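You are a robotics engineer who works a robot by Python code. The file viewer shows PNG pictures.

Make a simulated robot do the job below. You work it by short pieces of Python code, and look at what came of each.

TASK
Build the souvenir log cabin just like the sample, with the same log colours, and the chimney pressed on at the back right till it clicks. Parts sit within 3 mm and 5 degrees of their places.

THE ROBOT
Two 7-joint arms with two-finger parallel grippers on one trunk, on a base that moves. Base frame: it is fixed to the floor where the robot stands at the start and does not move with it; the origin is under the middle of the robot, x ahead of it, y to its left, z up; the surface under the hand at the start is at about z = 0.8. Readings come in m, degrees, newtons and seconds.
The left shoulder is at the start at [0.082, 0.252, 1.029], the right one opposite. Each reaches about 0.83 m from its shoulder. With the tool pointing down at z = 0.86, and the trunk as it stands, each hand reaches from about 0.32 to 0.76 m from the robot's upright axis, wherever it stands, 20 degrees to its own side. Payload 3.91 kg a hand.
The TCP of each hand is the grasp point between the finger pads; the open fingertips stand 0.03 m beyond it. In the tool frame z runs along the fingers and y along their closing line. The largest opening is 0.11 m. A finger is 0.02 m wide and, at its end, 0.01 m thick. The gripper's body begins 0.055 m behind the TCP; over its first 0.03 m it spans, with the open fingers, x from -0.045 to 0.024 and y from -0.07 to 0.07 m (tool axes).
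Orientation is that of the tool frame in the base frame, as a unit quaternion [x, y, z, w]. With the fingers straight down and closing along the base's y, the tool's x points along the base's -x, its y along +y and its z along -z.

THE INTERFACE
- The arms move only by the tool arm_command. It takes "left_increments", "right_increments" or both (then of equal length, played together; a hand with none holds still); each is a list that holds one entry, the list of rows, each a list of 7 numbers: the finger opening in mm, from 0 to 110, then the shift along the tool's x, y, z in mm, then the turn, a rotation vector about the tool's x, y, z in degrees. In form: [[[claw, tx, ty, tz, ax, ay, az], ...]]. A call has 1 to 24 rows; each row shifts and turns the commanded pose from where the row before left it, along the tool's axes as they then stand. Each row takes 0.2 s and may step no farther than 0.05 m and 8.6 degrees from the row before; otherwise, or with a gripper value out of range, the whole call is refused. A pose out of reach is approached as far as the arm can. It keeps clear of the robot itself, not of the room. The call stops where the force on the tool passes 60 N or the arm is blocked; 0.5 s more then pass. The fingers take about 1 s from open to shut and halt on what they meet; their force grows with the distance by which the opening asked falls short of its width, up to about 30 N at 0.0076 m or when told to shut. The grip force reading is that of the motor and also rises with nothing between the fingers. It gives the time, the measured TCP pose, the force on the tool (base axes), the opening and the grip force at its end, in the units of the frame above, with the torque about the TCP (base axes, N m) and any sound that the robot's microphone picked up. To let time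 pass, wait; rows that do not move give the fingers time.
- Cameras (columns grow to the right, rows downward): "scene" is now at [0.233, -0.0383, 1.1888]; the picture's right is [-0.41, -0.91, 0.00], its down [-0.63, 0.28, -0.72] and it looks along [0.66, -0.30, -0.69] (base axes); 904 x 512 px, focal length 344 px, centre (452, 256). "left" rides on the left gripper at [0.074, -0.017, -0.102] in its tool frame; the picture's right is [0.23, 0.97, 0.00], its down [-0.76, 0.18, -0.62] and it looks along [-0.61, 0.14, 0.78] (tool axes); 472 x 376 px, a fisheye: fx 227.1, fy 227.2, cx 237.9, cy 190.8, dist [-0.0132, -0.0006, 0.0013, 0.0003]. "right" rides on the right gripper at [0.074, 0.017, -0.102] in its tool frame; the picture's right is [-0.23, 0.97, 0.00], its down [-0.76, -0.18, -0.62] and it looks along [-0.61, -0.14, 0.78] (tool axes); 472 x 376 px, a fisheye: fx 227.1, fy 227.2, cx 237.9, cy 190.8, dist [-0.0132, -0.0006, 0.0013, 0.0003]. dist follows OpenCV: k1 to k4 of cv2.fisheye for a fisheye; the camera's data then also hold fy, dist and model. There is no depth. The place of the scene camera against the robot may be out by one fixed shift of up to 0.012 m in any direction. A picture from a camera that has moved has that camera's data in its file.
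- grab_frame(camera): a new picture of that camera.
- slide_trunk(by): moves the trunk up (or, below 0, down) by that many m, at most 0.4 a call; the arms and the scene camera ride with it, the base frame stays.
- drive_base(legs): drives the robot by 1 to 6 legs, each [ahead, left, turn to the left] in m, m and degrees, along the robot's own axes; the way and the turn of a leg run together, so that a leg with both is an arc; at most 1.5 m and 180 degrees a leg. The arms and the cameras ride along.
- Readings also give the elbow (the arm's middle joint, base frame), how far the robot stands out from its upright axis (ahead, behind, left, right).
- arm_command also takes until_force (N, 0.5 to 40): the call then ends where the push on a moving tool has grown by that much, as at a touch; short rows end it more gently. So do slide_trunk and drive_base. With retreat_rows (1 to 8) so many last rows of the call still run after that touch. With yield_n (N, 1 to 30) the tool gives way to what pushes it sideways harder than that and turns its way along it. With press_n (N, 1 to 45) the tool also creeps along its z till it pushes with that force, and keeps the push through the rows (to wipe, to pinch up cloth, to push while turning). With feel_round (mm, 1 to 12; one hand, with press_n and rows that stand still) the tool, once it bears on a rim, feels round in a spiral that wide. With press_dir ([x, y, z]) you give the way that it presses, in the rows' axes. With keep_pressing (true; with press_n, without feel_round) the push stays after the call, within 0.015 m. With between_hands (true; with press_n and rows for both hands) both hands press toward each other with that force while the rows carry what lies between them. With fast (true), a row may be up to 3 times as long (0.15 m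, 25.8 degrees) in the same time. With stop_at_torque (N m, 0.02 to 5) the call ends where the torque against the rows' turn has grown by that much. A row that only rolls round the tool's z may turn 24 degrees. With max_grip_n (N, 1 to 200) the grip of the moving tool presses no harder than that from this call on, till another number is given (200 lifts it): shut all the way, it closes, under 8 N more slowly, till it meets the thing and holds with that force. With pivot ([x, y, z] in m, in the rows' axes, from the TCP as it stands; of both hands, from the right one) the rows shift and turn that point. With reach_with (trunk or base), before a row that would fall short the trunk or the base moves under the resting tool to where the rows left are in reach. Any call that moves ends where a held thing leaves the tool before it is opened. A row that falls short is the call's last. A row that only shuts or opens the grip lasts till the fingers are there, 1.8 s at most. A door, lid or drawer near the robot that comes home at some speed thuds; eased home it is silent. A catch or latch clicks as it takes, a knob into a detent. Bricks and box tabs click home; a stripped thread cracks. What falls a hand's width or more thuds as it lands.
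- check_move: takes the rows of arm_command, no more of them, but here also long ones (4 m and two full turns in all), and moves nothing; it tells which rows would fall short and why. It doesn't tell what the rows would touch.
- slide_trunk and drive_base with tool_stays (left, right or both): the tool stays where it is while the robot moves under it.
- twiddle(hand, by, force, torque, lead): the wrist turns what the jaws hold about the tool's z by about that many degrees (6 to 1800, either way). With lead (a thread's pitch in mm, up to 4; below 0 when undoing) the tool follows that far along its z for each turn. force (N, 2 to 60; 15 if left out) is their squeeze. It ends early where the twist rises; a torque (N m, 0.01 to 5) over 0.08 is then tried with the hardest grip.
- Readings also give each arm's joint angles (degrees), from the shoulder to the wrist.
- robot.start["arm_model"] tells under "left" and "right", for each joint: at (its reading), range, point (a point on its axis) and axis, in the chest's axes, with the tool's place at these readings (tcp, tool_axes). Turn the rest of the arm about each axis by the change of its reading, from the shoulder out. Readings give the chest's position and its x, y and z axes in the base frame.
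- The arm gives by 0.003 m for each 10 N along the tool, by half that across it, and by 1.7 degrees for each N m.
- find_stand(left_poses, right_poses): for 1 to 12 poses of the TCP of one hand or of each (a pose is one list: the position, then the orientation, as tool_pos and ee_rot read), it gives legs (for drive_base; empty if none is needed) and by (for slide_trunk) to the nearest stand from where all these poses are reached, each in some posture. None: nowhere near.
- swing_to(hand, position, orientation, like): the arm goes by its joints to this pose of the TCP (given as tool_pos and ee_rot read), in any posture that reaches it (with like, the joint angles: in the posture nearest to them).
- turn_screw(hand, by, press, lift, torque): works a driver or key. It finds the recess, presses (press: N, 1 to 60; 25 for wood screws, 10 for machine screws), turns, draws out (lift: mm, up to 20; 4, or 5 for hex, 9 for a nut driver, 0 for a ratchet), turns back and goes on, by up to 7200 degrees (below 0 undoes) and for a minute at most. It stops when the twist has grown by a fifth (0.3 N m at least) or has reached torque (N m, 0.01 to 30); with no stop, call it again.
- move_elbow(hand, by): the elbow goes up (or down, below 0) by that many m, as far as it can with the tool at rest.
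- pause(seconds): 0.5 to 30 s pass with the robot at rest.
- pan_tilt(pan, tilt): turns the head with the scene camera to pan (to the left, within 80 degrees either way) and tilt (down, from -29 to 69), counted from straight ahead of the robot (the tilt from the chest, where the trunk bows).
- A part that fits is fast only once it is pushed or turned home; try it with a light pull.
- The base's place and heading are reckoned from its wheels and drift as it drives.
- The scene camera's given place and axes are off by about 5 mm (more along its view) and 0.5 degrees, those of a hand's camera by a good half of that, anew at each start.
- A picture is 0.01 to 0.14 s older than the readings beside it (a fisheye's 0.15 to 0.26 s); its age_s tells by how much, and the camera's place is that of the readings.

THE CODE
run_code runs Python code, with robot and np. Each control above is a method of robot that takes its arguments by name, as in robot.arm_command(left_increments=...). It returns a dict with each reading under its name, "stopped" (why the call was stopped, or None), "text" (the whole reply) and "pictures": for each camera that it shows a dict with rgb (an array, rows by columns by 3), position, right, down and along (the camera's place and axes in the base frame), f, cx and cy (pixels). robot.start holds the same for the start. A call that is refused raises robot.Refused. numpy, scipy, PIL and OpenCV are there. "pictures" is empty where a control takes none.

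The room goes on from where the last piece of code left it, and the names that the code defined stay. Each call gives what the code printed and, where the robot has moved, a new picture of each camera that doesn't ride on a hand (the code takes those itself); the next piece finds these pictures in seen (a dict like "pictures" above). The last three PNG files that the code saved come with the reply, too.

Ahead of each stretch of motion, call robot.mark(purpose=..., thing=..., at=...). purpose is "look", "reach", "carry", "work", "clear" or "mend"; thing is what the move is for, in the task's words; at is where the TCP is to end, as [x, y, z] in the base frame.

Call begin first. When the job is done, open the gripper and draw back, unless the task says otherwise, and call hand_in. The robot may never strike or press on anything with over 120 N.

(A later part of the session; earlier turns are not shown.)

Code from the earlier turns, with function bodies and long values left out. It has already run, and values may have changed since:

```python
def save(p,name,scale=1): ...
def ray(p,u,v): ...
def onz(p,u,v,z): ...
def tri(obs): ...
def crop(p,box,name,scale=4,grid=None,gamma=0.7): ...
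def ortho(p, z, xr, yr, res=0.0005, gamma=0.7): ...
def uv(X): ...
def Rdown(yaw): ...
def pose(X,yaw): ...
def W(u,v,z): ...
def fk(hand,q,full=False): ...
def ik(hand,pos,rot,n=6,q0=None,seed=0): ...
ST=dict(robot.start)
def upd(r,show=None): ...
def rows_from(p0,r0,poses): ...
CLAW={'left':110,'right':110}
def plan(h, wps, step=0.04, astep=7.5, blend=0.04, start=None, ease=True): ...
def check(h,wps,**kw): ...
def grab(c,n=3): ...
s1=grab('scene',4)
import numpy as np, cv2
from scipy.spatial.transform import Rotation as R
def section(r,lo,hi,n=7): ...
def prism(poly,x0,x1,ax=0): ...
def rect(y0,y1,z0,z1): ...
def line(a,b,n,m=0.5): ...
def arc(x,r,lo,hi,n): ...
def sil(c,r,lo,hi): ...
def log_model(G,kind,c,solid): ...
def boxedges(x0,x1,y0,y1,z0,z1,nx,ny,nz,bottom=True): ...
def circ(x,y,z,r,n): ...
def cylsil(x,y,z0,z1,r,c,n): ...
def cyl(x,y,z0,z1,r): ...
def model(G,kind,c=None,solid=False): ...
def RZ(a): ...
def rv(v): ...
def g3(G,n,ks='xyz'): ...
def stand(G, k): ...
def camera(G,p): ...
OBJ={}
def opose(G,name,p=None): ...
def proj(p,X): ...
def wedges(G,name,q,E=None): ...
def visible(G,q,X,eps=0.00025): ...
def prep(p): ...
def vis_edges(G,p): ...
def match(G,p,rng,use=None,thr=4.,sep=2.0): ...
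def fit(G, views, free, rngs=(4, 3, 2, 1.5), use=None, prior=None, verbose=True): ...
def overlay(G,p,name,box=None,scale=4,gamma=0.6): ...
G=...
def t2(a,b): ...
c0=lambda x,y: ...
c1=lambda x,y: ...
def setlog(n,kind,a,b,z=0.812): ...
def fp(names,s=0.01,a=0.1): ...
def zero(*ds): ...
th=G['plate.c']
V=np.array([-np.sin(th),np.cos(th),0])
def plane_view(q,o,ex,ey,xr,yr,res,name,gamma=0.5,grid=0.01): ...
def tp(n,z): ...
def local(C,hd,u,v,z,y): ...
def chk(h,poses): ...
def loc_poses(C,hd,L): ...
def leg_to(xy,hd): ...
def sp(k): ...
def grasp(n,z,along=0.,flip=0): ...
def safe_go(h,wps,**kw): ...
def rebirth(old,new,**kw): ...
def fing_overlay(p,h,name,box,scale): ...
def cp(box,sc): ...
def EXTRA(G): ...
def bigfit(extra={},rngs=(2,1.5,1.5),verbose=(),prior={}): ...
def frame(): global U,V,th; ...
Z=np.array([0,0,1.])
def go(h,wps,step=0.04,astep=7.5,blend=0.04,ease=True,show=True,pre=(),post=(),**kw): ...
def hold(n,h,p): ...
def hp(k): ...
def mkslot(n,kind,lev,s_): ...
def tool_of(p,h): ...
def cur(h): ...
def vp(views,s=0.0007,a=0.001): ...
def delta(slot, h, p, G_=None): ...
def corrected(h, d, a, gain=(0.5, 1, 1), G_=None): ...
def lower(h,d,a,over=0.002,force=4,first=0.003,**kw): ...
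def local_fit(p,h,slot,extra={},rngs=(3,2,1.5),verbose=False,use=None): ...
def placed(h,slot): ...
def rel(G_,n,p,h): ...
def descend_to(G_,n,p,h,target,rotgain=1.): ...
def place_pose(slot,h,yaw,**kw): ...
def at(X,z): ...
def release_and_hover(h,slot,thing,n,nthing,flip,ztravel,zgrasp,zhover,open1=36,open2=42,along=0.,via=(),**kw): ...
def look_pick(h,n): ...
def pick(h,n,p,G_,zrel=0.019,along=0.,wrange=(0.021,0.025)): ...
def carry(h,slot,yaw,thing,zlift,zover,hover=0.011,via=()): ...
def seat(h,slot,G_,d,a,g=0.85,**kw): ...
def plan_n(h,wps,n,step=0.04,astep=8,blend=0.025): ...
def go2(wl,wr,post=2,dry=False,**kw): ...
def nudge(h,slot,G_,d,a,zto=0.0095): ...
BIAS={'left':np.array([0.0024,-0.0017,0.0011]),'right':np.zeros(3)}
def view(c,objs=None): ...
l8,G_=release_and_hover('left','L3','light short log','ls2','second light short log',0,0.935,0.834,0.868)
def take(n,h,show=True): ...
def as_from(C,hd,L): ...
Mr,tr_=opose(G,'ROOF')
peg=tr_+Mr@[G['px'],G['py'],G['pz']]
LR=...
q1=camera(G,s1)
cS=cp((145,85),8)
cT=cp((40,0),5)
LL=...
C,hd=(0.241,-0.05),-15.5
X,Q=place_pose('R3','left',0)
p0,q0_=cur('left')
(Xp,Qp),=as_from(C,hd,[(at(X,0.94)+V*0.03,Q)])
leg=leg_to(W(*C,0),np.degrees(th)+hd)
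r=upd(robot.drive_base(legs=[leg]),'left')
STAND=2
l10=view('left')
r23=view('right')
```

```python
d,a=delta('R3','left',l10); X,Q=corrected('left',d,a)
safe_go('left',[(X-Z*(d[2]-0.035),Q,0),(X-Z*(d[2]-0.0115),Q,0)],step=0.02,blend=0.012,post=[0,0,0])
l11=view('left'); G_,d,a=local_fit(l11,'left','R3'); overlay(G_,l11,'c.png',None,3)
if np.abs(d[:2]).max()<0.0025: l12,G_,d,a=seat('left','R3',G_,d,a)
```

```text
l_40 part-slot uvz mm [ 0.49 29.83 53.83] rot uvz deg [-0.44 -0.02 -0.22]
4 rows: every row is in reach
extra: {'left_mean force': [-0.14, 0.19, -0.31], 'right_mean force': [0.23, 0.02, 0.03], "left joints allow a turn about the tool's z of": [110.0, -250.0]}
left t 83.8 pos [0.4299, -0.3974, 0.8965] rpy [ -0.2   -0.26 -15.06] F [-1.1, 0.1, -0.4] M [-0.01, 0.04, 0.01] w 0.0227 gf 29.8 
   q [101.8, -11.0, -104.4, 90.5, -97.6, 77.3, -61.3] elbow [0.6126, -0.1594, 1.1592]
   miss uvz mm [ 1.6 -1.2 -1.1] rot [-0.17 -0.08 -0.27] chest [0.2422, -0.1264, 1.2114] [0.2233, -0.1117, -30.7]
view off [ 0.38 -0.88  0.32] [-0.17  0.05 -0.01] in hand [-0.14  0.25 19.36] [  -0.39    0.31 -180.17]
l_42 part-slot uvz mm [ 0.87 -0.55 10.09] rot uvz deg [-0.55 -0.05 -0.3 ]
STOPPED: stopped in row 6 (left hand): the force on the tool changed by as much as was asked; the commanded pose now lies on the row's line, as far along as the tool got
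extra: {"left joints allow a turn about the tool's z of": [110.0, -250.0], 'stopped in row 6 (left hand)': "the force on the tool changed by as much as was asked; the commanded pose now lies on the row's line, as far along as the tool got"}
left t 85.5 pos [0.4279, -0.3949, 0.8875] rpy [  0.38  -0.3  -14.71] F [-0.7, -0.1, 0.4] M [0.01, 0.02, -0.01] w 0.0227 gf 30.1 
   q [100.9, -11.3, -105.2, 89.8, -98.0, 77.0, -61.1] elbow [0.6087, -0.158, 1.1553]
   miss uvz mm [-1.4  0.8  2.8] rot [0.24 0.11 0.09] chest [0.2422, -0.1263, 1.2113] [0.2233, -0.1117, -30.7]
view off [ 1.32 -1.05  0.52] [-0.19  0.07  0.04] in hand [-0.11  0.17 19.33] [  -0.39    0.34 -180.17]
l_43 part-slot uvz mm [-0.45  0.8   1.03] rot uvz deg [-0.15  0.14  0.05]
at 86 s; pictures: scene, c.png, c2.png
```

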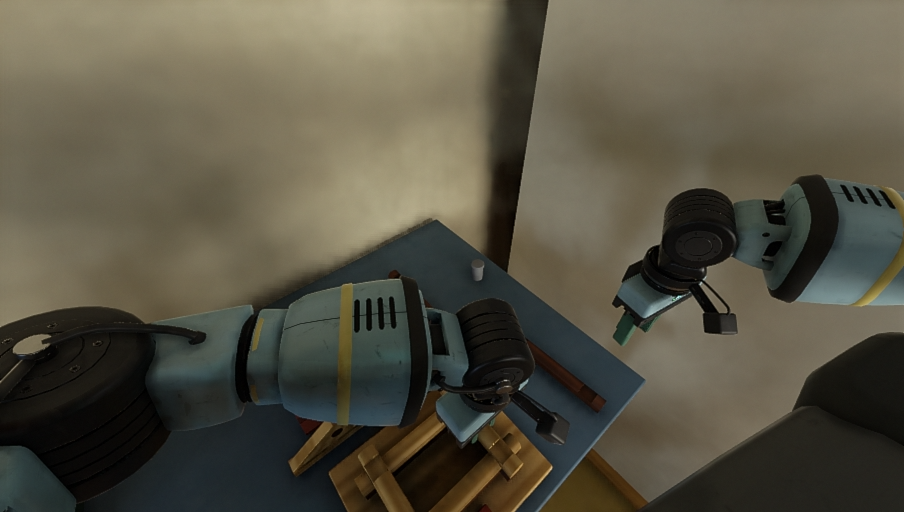

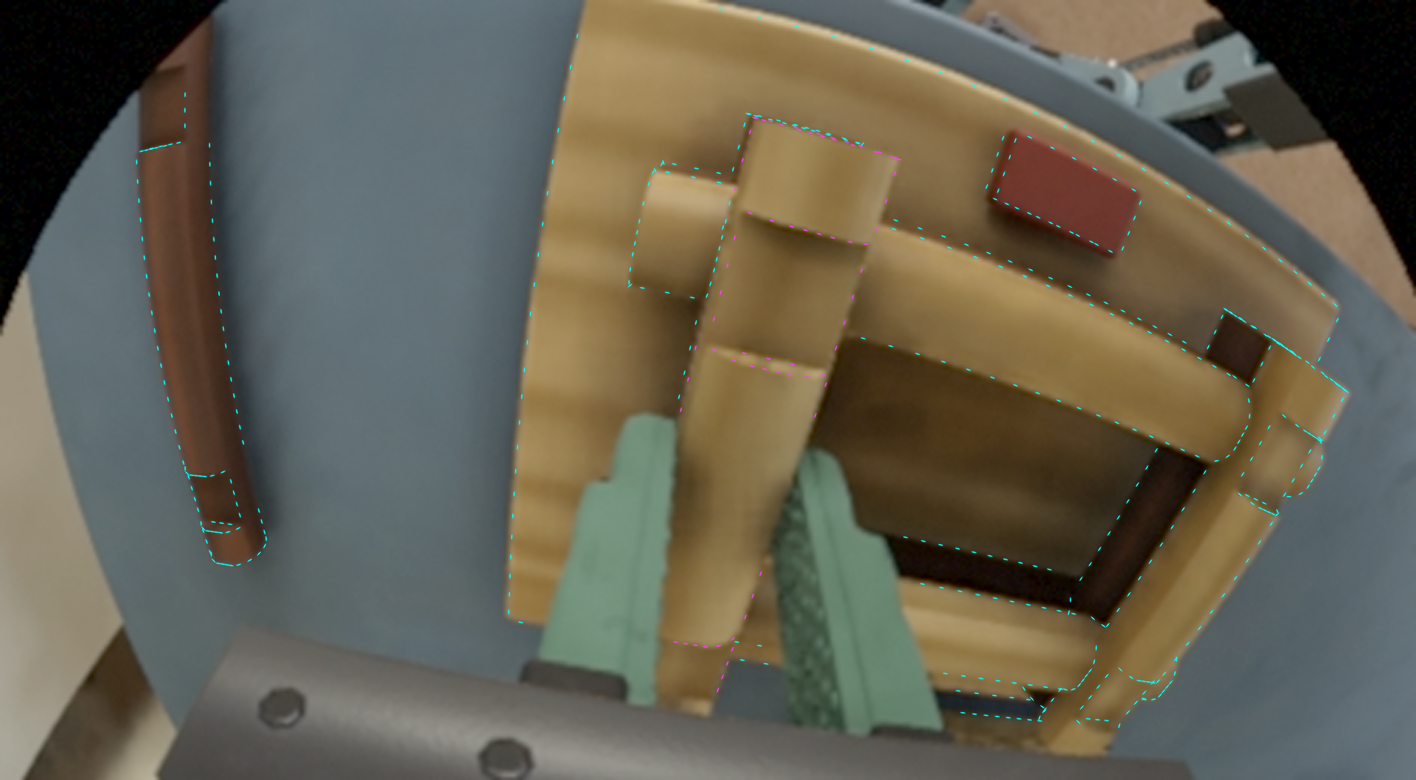

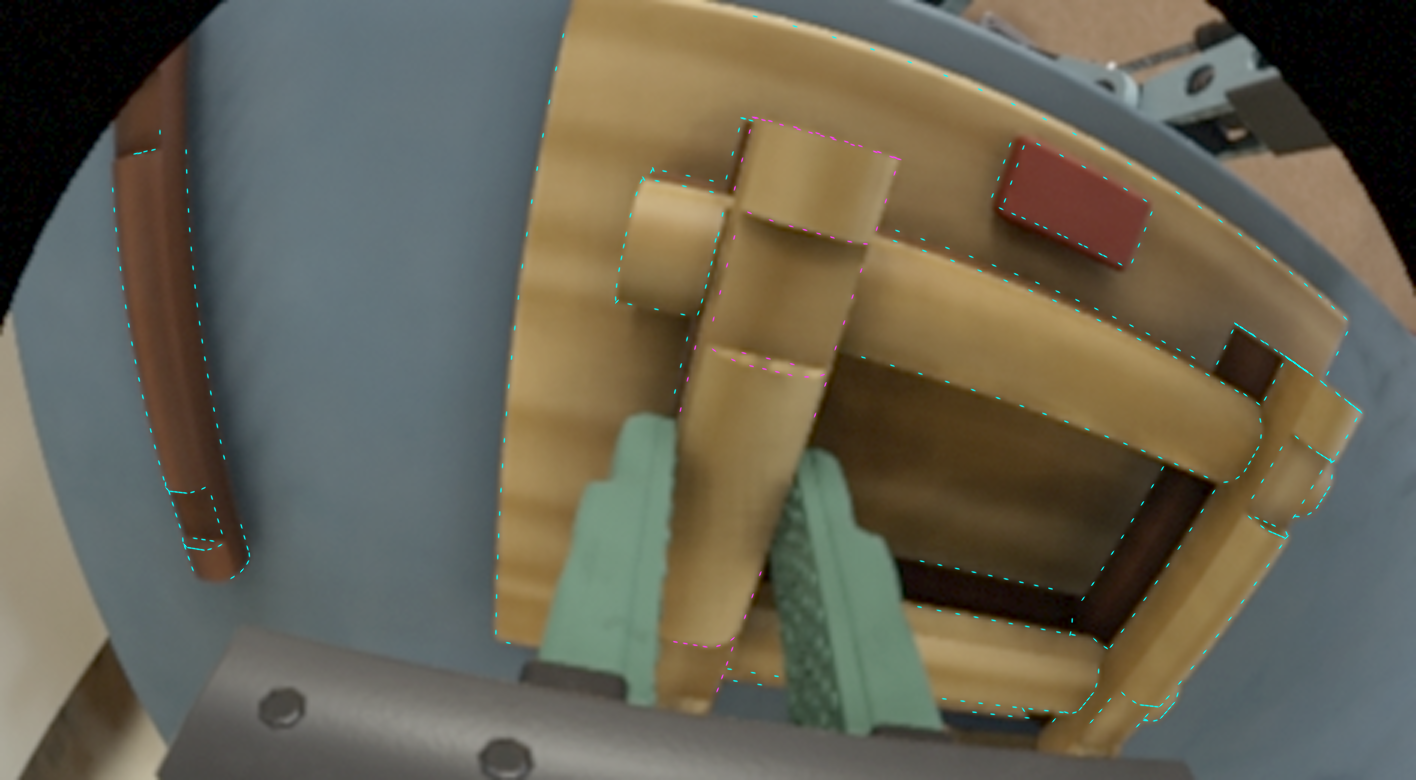

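```python
G['step']=0.0117; BIAS['left']=np.array([0.001,-0.0012,0.0005]); BIAS['right']=np.array([0.0005,0.0003,0])
def sgrasp(n,z,h,along=0.,flip=0):
    X,Q=grasp(n,z,along,flip); Ms,ts=stand(G,STAND); return Ms.T@(X-ts)-BIAS[h],R.from_matrix(Ms.T)*Q
p0,q0_=cur('left'); Xr,Qr=sgrasp('dl1',0.834,'right'); Xl,Ql=sgrasp('g2',0.855,'left')
print(np.degrees((Ql*q0_.inv()).as_rotvec()),np.degrees((Qr*cur('right')[1].inv()).as_rotvec()))
wl=[(at(p0,0.95),q0_,36),(at(Xl,0.945),Ql,36),(at(Xl,0.908),Ql,36)]; wr=[(at(Xr,0.895),Qr,42),(at(Xr,0.868),Qr,42)]
CLAW['left']=36; go2(wl,wr,dry=True)
robot.mark(purpose='clear',thing='second light short log',at=at(p0,0.95).tolist())
go('left',[],pre=[36],show=False); placed('left','R3')
robot.mark(purpose='reach',thing='dark long log',at=Xr.tolist())
go2(wl,wr)
l13=view('left'); overlay(G,l13,'c.png',None,3)
r24,G_=look_pick('right','dl1')
```

```text
[-0.5497 -0.0376 89.6349] [ 0.0192 -0.1701 15.3313]
15 every row is in reach
extra: {'left_mean force': [0.03, 0.26, 0.17], 'right_mean force': [0.11, -0.02, -0.24], "left joints allow a turn about the tool's z of": [110.0, -250.0]}
   miss uvz mm [ 0.1  0.  -0. ] rot [0.   0.01 0.01] chest [0.2422, -0.1264, 1.2114] [0.2233, -0.1117, -30.7]
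15 every row is in reach
extra: {'left_mean force': [0.1, -0.2, -0.17], 'right_mean force': [-0.04, 0.1, 0.27], "left joints allow a turn about the tool's z of": [130.0, -200.0], "right joints allow a turn about the tool's z of": [150.0, -210.0]}
left t 89.6 pos [0.8297, -0.3032, 0.9084] rpy [ 0.23  0.11 74.63] F [0.2, 0.6, 0.0] M [0.04, 0.0, 0.0] w 0.0359 gf 0.1 
   q [101.5, 15.6, -97.1, 54.1, -90.1, 78.6, -35.8] elbow [0.7, -0.0325, 1.1609]
left miss [ 0.1 -1.9 -0.8] [101.5, 15.6, -97.1, 54.1, -90.1, 78.6, -35.8] [0.6845 0.1502 1.1609]
right miss [ 0.6  1.1 -0.3] [58.5, 62.9, -58.7, 121.2, 64.7, -88.2, 33.3] [ 0.2576 -0.6118  1.0822]
med|e| {'r_45': (0.42, 293)}
r_45.x 0.92(0.36); r_45.y -0.68(0.43); r_45.z -0.42(0.35); r_45.a -0.03(0.09); r_45.b 0.09(0.08); r_45.c -0.06(0.08); dl1.x 384.39(0.40); dl1.y -570.28(0.37); dl1.c -11.41(0.16)
TCP in dl1 [ 1.22  0.18 51.39] [-0.08  0.34  0.01]
at 90 s; pictures: scene, c.png, c2.png
```

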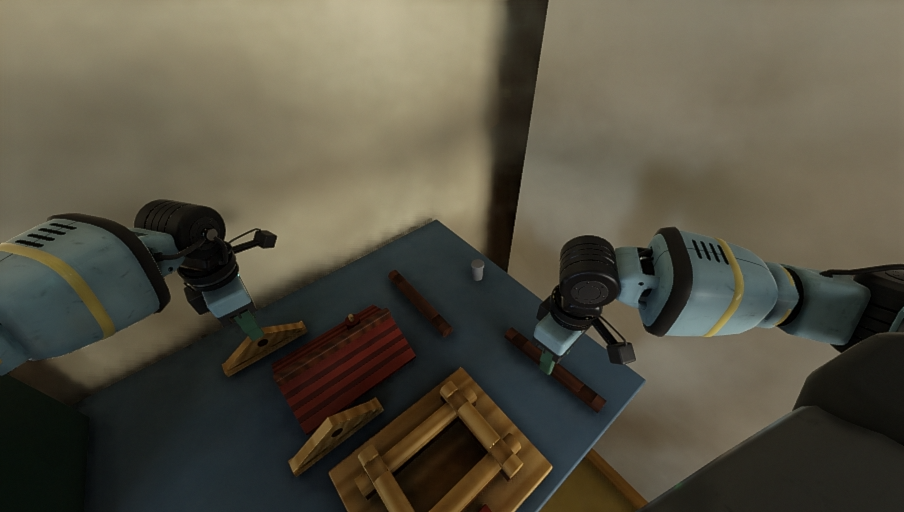

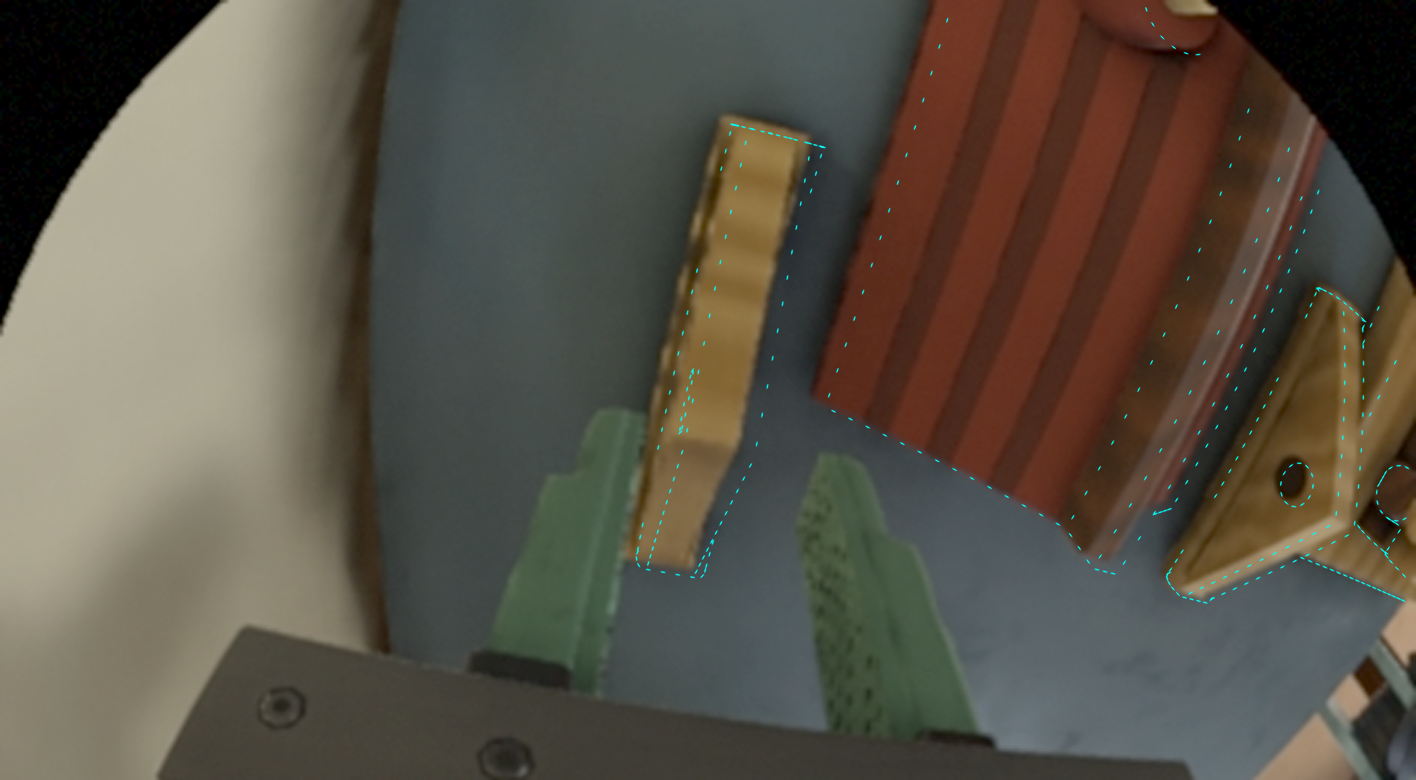

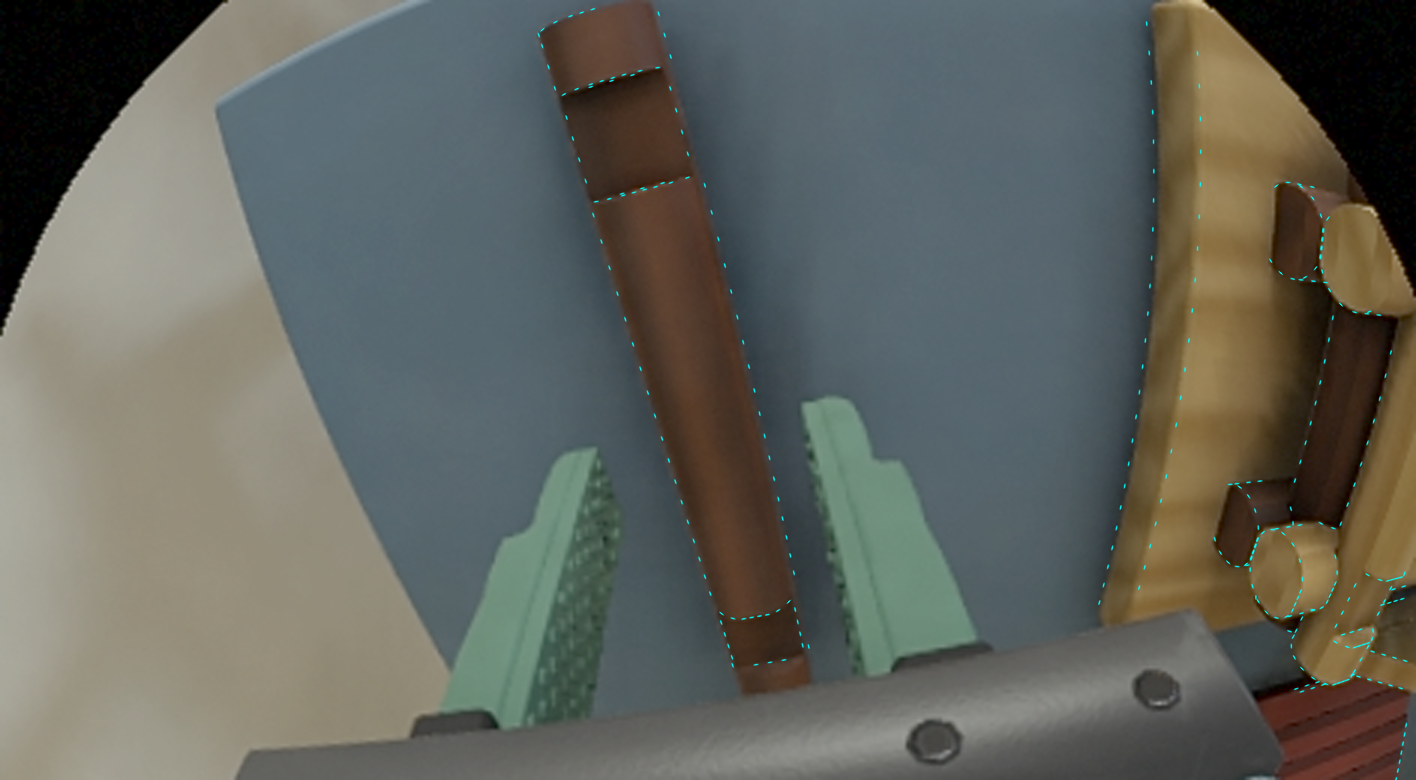

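```python
def carry(h,slot,yaw,thing,zlift,zover,hover=0.0125,via=()):
    X,Q=place_pose(slot,h,yaw); X=X-BIAS[h]; p0,q0_=cur(h); print(uv(X),'turn',np.degrees((Q*q0_.inv()).as_rotvec()).round(0))
    robot.mark(purpose='carry',thing=thing,at=X.tolist())
    safe_go(h,[(at(p0,zlift),q0_,0)]+list(via)+[(at(X,zover),Q,0),(X+Z*hover,Q,0)],step=0.033,astep=8,blend=0.02,post=[0,0,0])
    p=view(h); G_,d,a=local_fit(p,h,slot,rngs=(4,3,2,1.5)); overlay(G_,p,'c2.png',None,4); return p,G_,d,a
r25=pick('right','dl1',r24,G_)
r26,G_,d,a=carry('right','F4',90,'dark long log',0.945,0.945)
```

```text
TCP in dl1 [ 1.22  0.18 51.39] [-0.08  0.34  0.01]
4 rows: every row is in reach
extra: {'left_mean force': [-0.26, -0.27, -0.16], 'right_mean force': [-0.05, -0.16, 0.21], "right joints allow a turn about the tool's z of": [170.0, -210.0]}
right t 91.4 pos [0.3831, -0.5693, 0.8334] rpy [  0.16  -0.45 -11.25] F [0.6, 0.9, 0.0] M [-0.02, -0.05, -0.04] w 0.0229 gf 30.1 
   q [55.2, 62.0, -60.2, 118.8, 60.7, -83.8, 32.5] elbow [0.087, -0.6561, 1.0693]
   miss uvz mm [-1.9  1.4 -1.3] rot [ 0.04 -0.24  0.1 ] chest [0.2422, -0.1264, 1.2114] [0.2233, -0.1117, -30.7]
TCP in dl1 [-0.28  1.95 18.23] [ 0.08 -0.33  0.12]
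expected in hand [-2.5562 -2.1657 18.2305] [-0.0776  0.3302  0.0002]
med|e| {'r_46': (0.61, 52)}
hdl1.x -1.32(0.16); hdl1.y 0.20(0.26); hdl1.z 18.45(0.46); hdl1.c 179.88(0.19); hdl1.a 0.03(1.13); hdl1.b 0.24(0.27)
[ 0.4729 -0.2036  0.8976] turn [-0.  0. 86.]
17 rows: every row is in reach
extra: {'left_mean force': [0.21, 0.26, -0.21], 'right_mean force': [0.5, -0.42, -0.61], "right joints allow a turn about the tool's z of": [180.0, -180.0]}
right t 95.5 pos [0.4057, -0.3207, 0.9116] rpy [-0.19 -0.43 74.89] F [0.1, 0.6, -0.9] M [0.04, 0.0, -0.03] w 0.0229 gf 29.9 
   q [84.6, 29.2, -90.5, 136.4, 66.1, -96.3, 0.2] elbow [0.2983, -0.6115, 1.0765]
   miss uvz mm [ 1.3 -0.7  1.7] rot [ 0.13 -0.31 -0.  ] chest [0.2425, -0.1265, 1.2108] [0.2233, -0.1117, -30.7]
view off [ 1.07 -1.26 -0.24] [ 0.06 -0.11  0.11] in hand [-1.39  0.12 18.47] [  0.03   0.23 179.88]
r_47 part-slot uvz mm [ 2.52 -1.68 14.13] rot uvz deg [ 0.23 -0.38  0.1 ]
at 96 s; pictures: scene, c.png, c2.png
```

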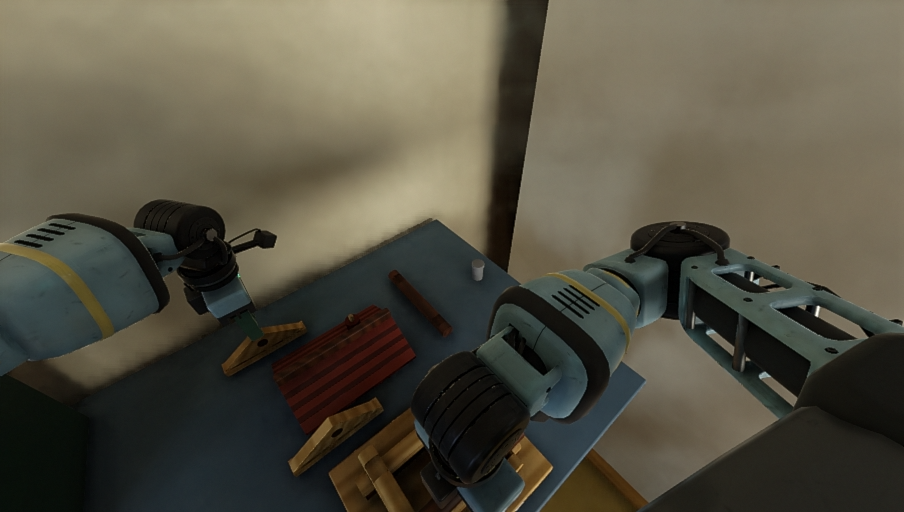

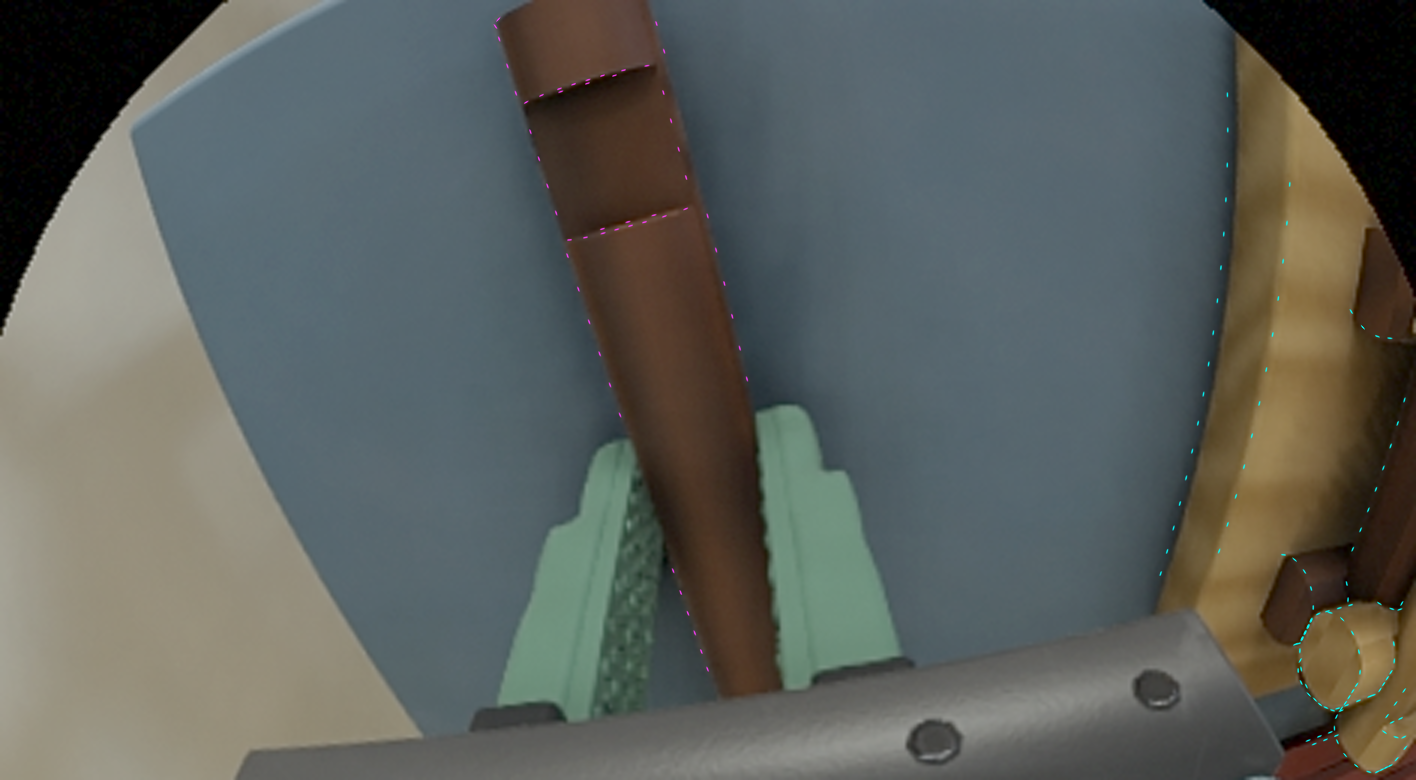

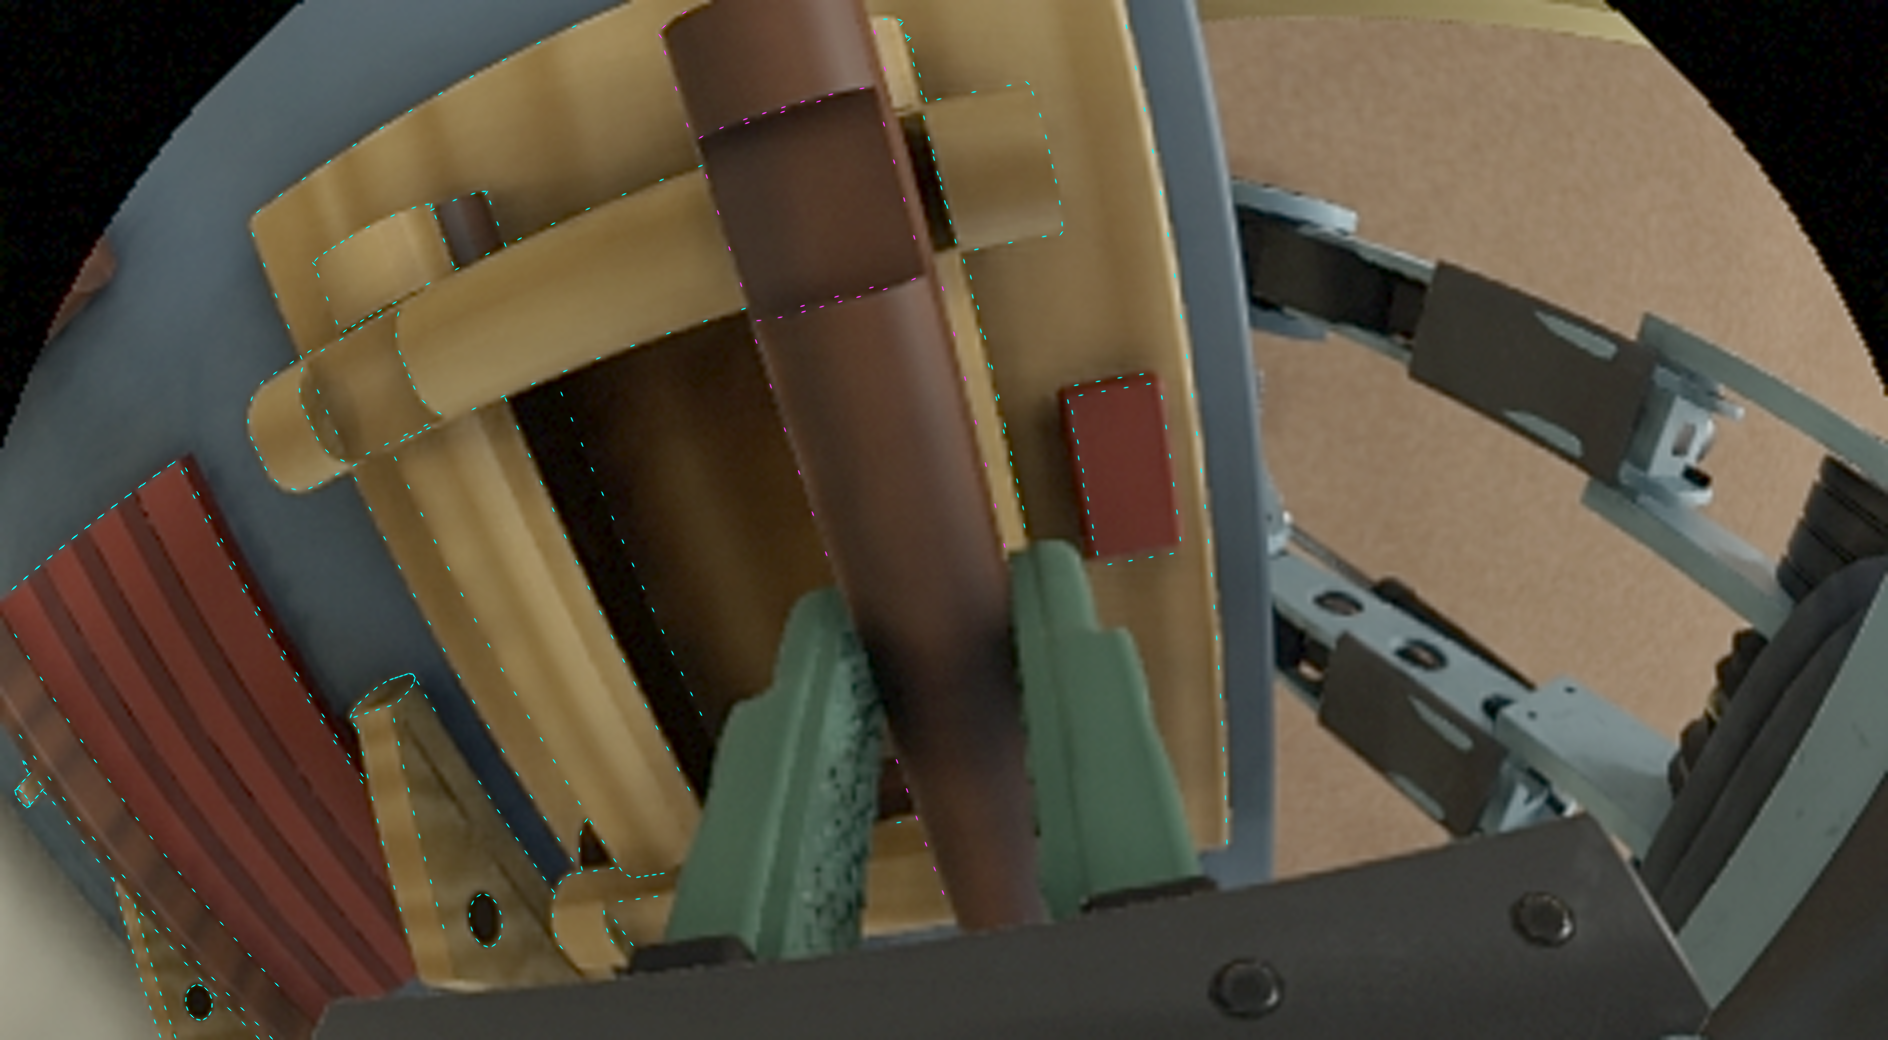

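```python
r27,G_,d,a=seat('right','F4',G_,d,a,g=0.9)
```

```text
STOPPED: stopped in row 7 (right hand): the force on the tool changed by as much as was asked; the commanded pose now lies on the row's line, as far along as the tool got
extra: {"right joints allow a turn about the tool's z of": [180.0, -180.0], 'stopped in row 7 (right hand)': "the force on the tool changed by as much as was asked; the commanded pose now lies on the row's line, as far along as the tool got"}
right t 97.5 pos [0.4037, -0.3185, 0.8995] rpy [ 0.22 -0.46 75.05] F [0.1, -0.8, 0.9] M [0.06, 0.0, 0.0] w 0.0229 gf 29.8 
   q [83.1, 29.2, -91.9, 135.4, 64.1, -95.4, -0.4] elbow [0.2945, -0.6071, 1.0718]
   miss uvz mm [-0.1 -1.2  2.4] rot [-0.02  0.16 -0.05] chest [0.2424, -0.1265, 1.2108] [0.2233, -0.1117, -30.7]
view off [ 1.34 -0.68  0.75] [0.18 0.   0.16] in hand [-1.39  0.25 18.45] [  0.03   0.23 179.84]
r_48 part-slot uvz mm [-0.29 -0.54  1.44] rot uvz deg [ 0.22  0.19 -0.  ]
at 97 s; pictures: scene, c2.png
```

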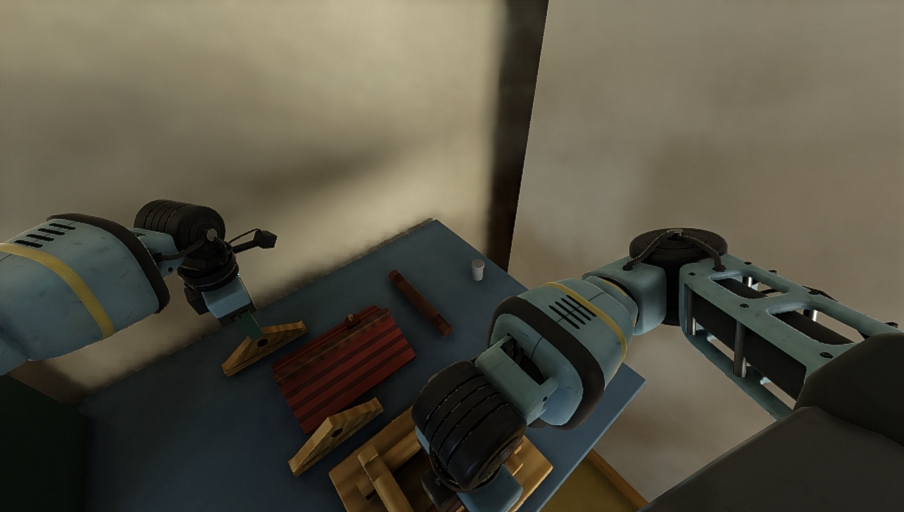

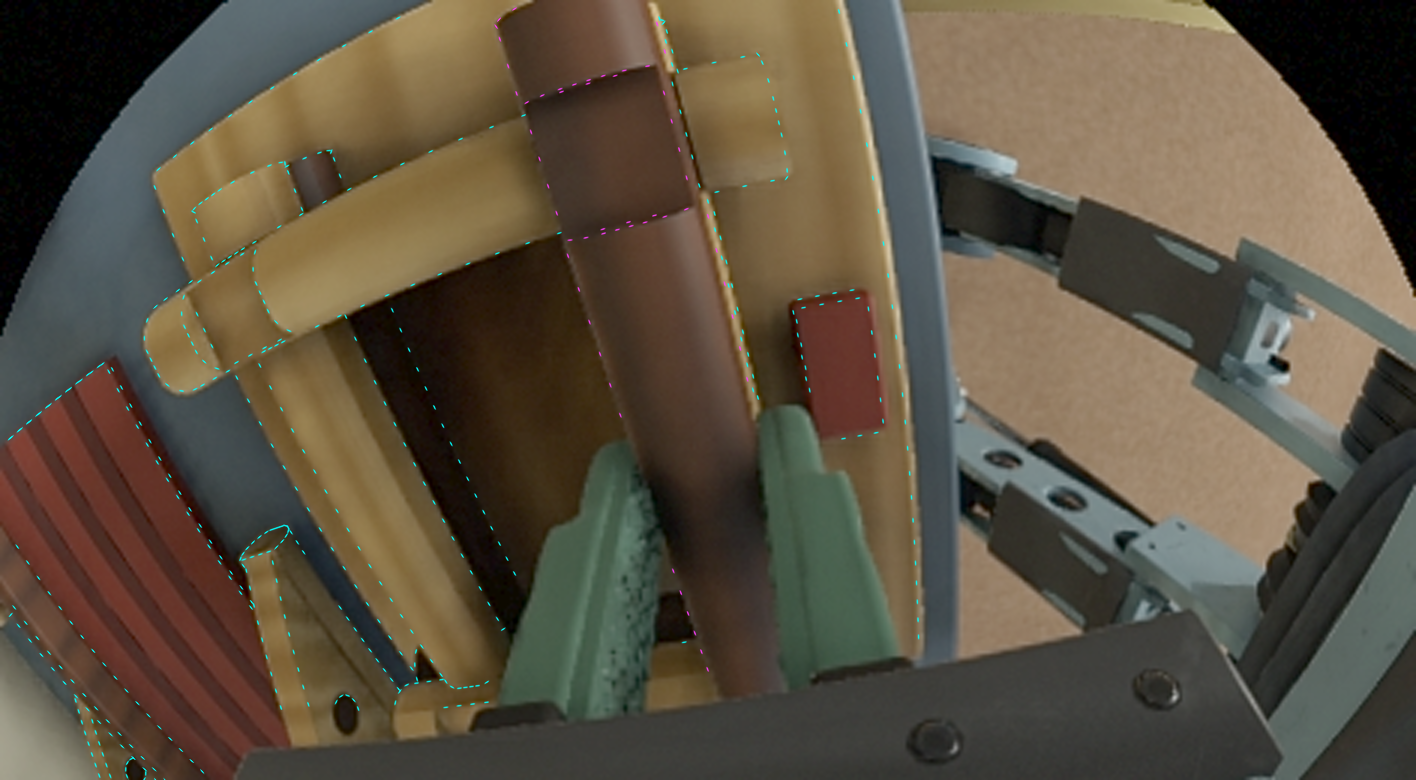

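```python
BIAS['right']=np.array([0.0008,-0.0005,0.0002])
r28,G_=release_and_hover('right','F4','dark long log','dl2','second dark long log',0,0.95,0.834,0.868)
s11=view('scene'); overlay(G,s11,'c.png',(300,350,580,512),6)
```

```text
turn [ -0.   0. -90.]
16 rows: every row is in reach
extra: {'left_mean force': [-0.02, 0.4, 0.29], 'right_mean force': [0.31, -0.12, 0.27], "right joints allow a turn about the tool's z of": [180.0, -180.0]}
   miss uvz mm [-0.  -0.1 -0.1] rot [ 0.02  0.03 -0.01] chest [0.2425, -0.1265, 1.2108] [0.2233, -0.1117, -30.7]
extra: {'left_mean force': [-0.15, -0.16, 0.0], 'right_mean force': [0.33, 0.1, -0.1], "right joints allow a turn about the tool's z of": [150.0, -190.0]}
right t 101.7 pos [0.669, -0.55, 0.8685] rpy [  0.    0.  -15.4] F [0.2, 0.3, 0.0] M [0.01, 0.0, -0.02] w 0.0416 gf 0.0 
   q [87.9, 15.7, -75.6, 55.8, 68.7, -85.4, 23.2] elbow [0.3659, -0.5629, 1.0943]
   miss uvz mm [-0.3  1.2  2.1] rot [-0.02 -0.01  0.12] chest [0.2424, -0.1265, 1.2108] [0.2233, -0.1117, -30.7]
med|e| {'r_49': (0.31, 286)}
r_49.x 0.28(0.26); r_49.y -1.46(0.33); r_49.z -1.01(0.24); r_49.a 0.02(0.09); r_49.b 0.03(0.08); r_49.c -0.07(0.05); dl2.x 670.18(0.26); dl2.y -549.94(0.20); dl2.c -15.67(0.15)
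TCP in dl2 [ 0.46  0.3  53.27] [-0.01  0.02  0.25]
at 102 s; pictures: scene, c2.png, c.png
```

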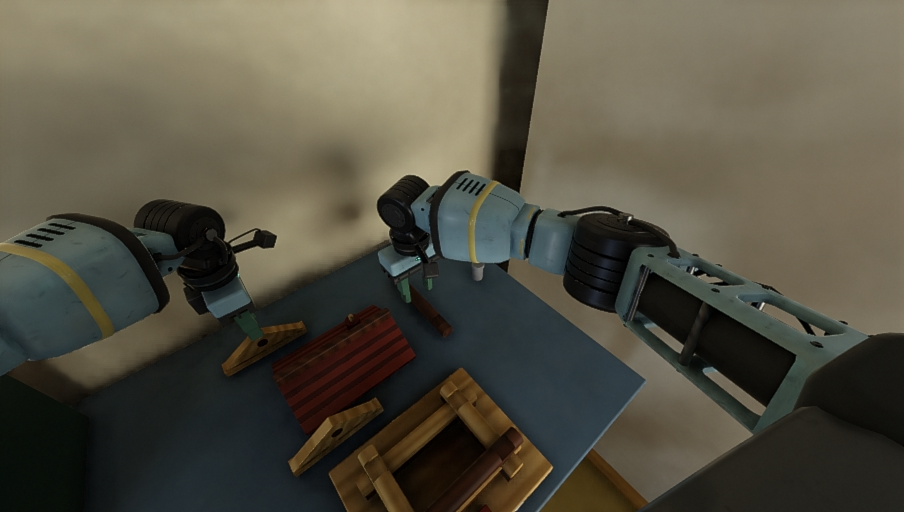

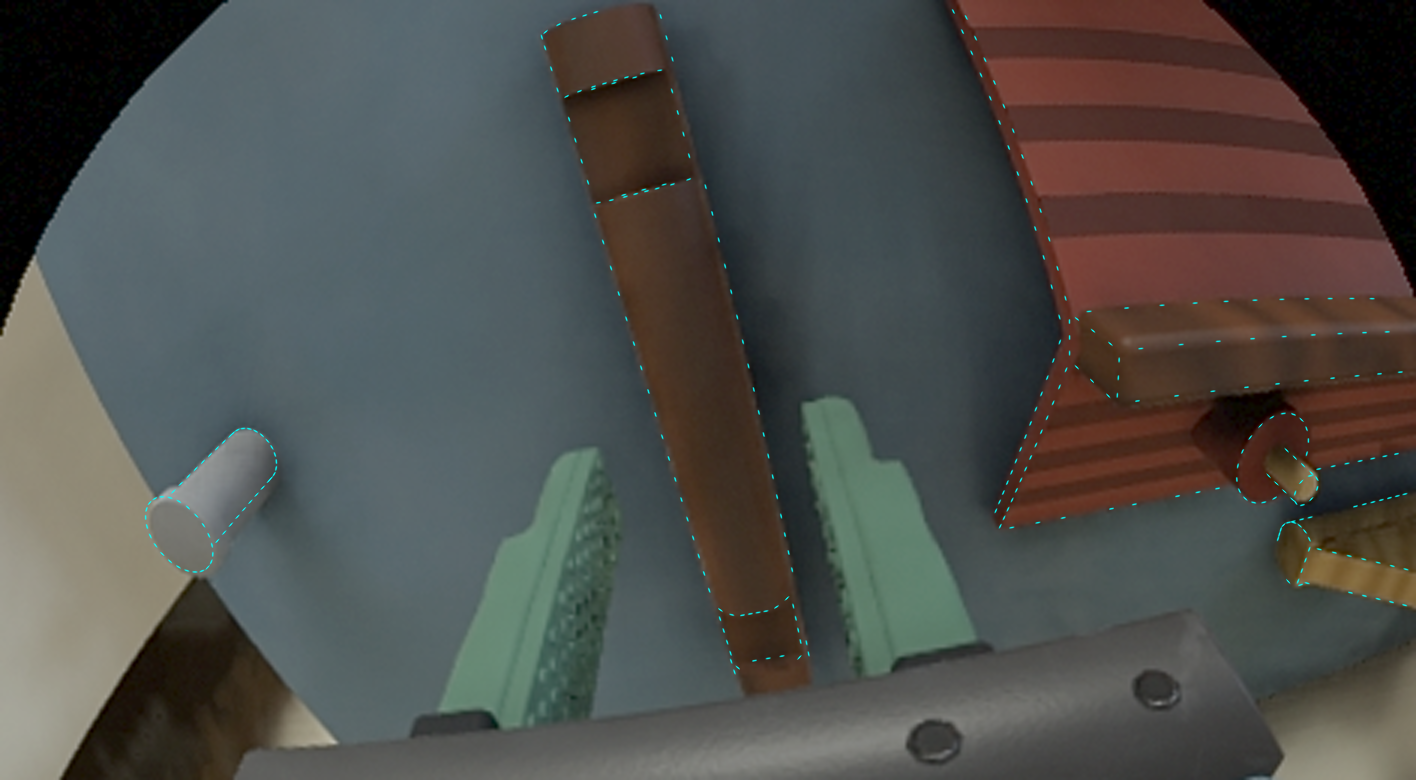

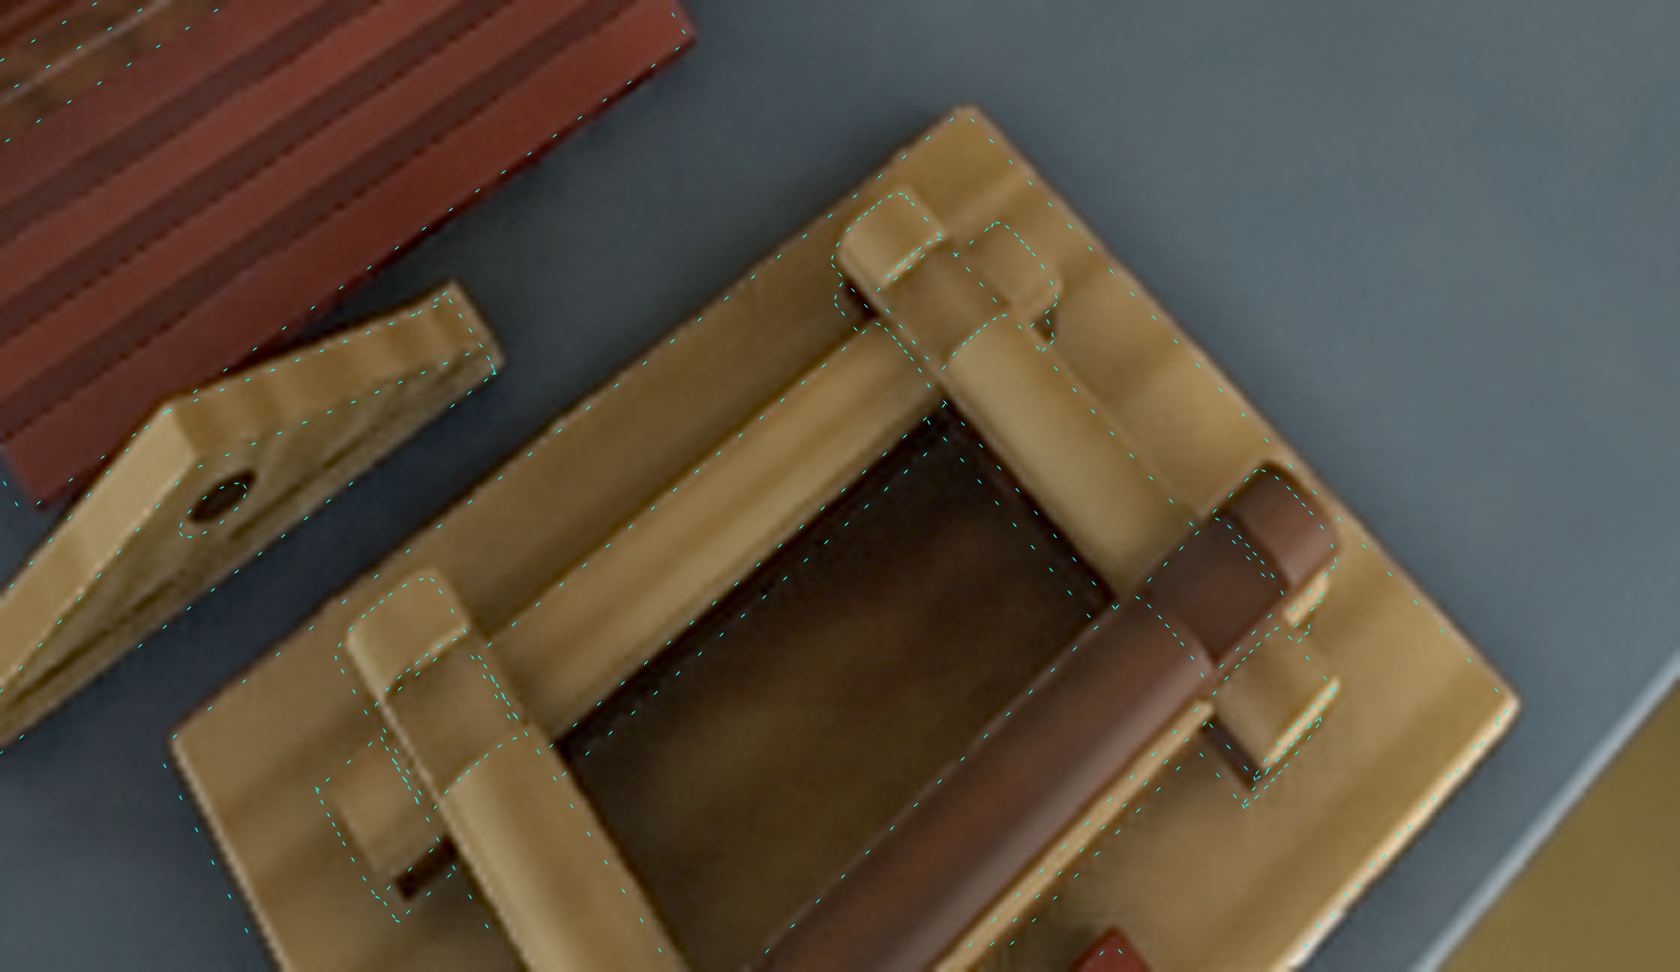

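```python
G['step']=0.0119
r29=pick('right','dl2',r28,G_)
r30,G_,d,a=carry('right','B4',90,'second dark long log',0.95,0.95)
```

```text
TCP in dl2 [ 0.46  0.3  53.27] [-0.01  0.02  0.25]
4 rows: every row is in reach
extra: {'left_mean force': [0.2, -0.28, 0.02], 'right_mean force': [0.08, 0.28, -0.32], "right joints allow a turn about the tool's z of": [180.0, -190.0]}
right t 103.3 pos [0.6709, -0.5506, 0.834] rpy [  0.     0.   -15.87] F [-0.2, 0.6, -0.3] M [0.01, -0.02, -0.01] w 0.0229 gf 29.7 
   q [85.2, 13.7, -75.9, 51.2, 67.1, -81.8, 21.4] elbow [0.3658, -0.5519, 1.0777]
   miss uvz mm [ 1.3  0.2 -2.5] rot [-0.05  0.12 -0.03] chest [0.2425, -0.1265, 1.2108] [0.2233, -0.1117, -30.7]
TCP in dl2 [ 0.16 -0.1  18.46] [-0.03  0.08 -0.07]
expected in hand [ 0.6795 -1.552  17.5321] [ 0.0577 -0.0771  0.    ]
med|e| {'r_51': (0.39, 51)}
hdl2.x 0.06(0.18); hdl2.y 0.04(0.22); hdl2.z 18.58(0.45); hdl2.c 180.07(0.17); hdl2.a 0.15(1.13); hdl2.b -0.10(0.27)
[ 0.5618 -0.2014  0.8984] turn [ 0.  0. 91.]
18 rows: every row is in reach
extra: {'left_mean force': [-0.17, 0.01, 0.28], 'right_mean force': [0.13, -0.16, -0.46], "right joints allow a turn about the tool's z of": [190.0, -160.0]}
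right t 107.7 pos [0.4895, -0.3415, 0.9117] rpy [-0.16 -0.02 75.21] F [-0.2, 0.5, -1.0] M [-0.02, 0.03, -0.02] w 0.0229 gf 30.2 
   q [86.7, 25.4, -86.8, 119.8, 69.3, -94.3, -12.7] elbow [0.3196, -0.6002, 1.0872]
   miss uvz mm [-2.3 -0.8 -1.6] rot [-0.12 -0.18  0.31] chest [0.2424, -0.1265, 1.211] [0.2233, -0.1117, -30.7]
view off [ 0.19 -0.98  0.36] [-0.1  -0.27 -0.58] in hand [-0.02  0.09 18.57] [  0.15  -0.07 180.1 ]
r_52 part-slot uvz mm [-1.5  -1.67 11.13] rot uvz deg [-0.18 -0.31 -0.22]
at 108 s; pictures: scene, c.png, c2.png
```

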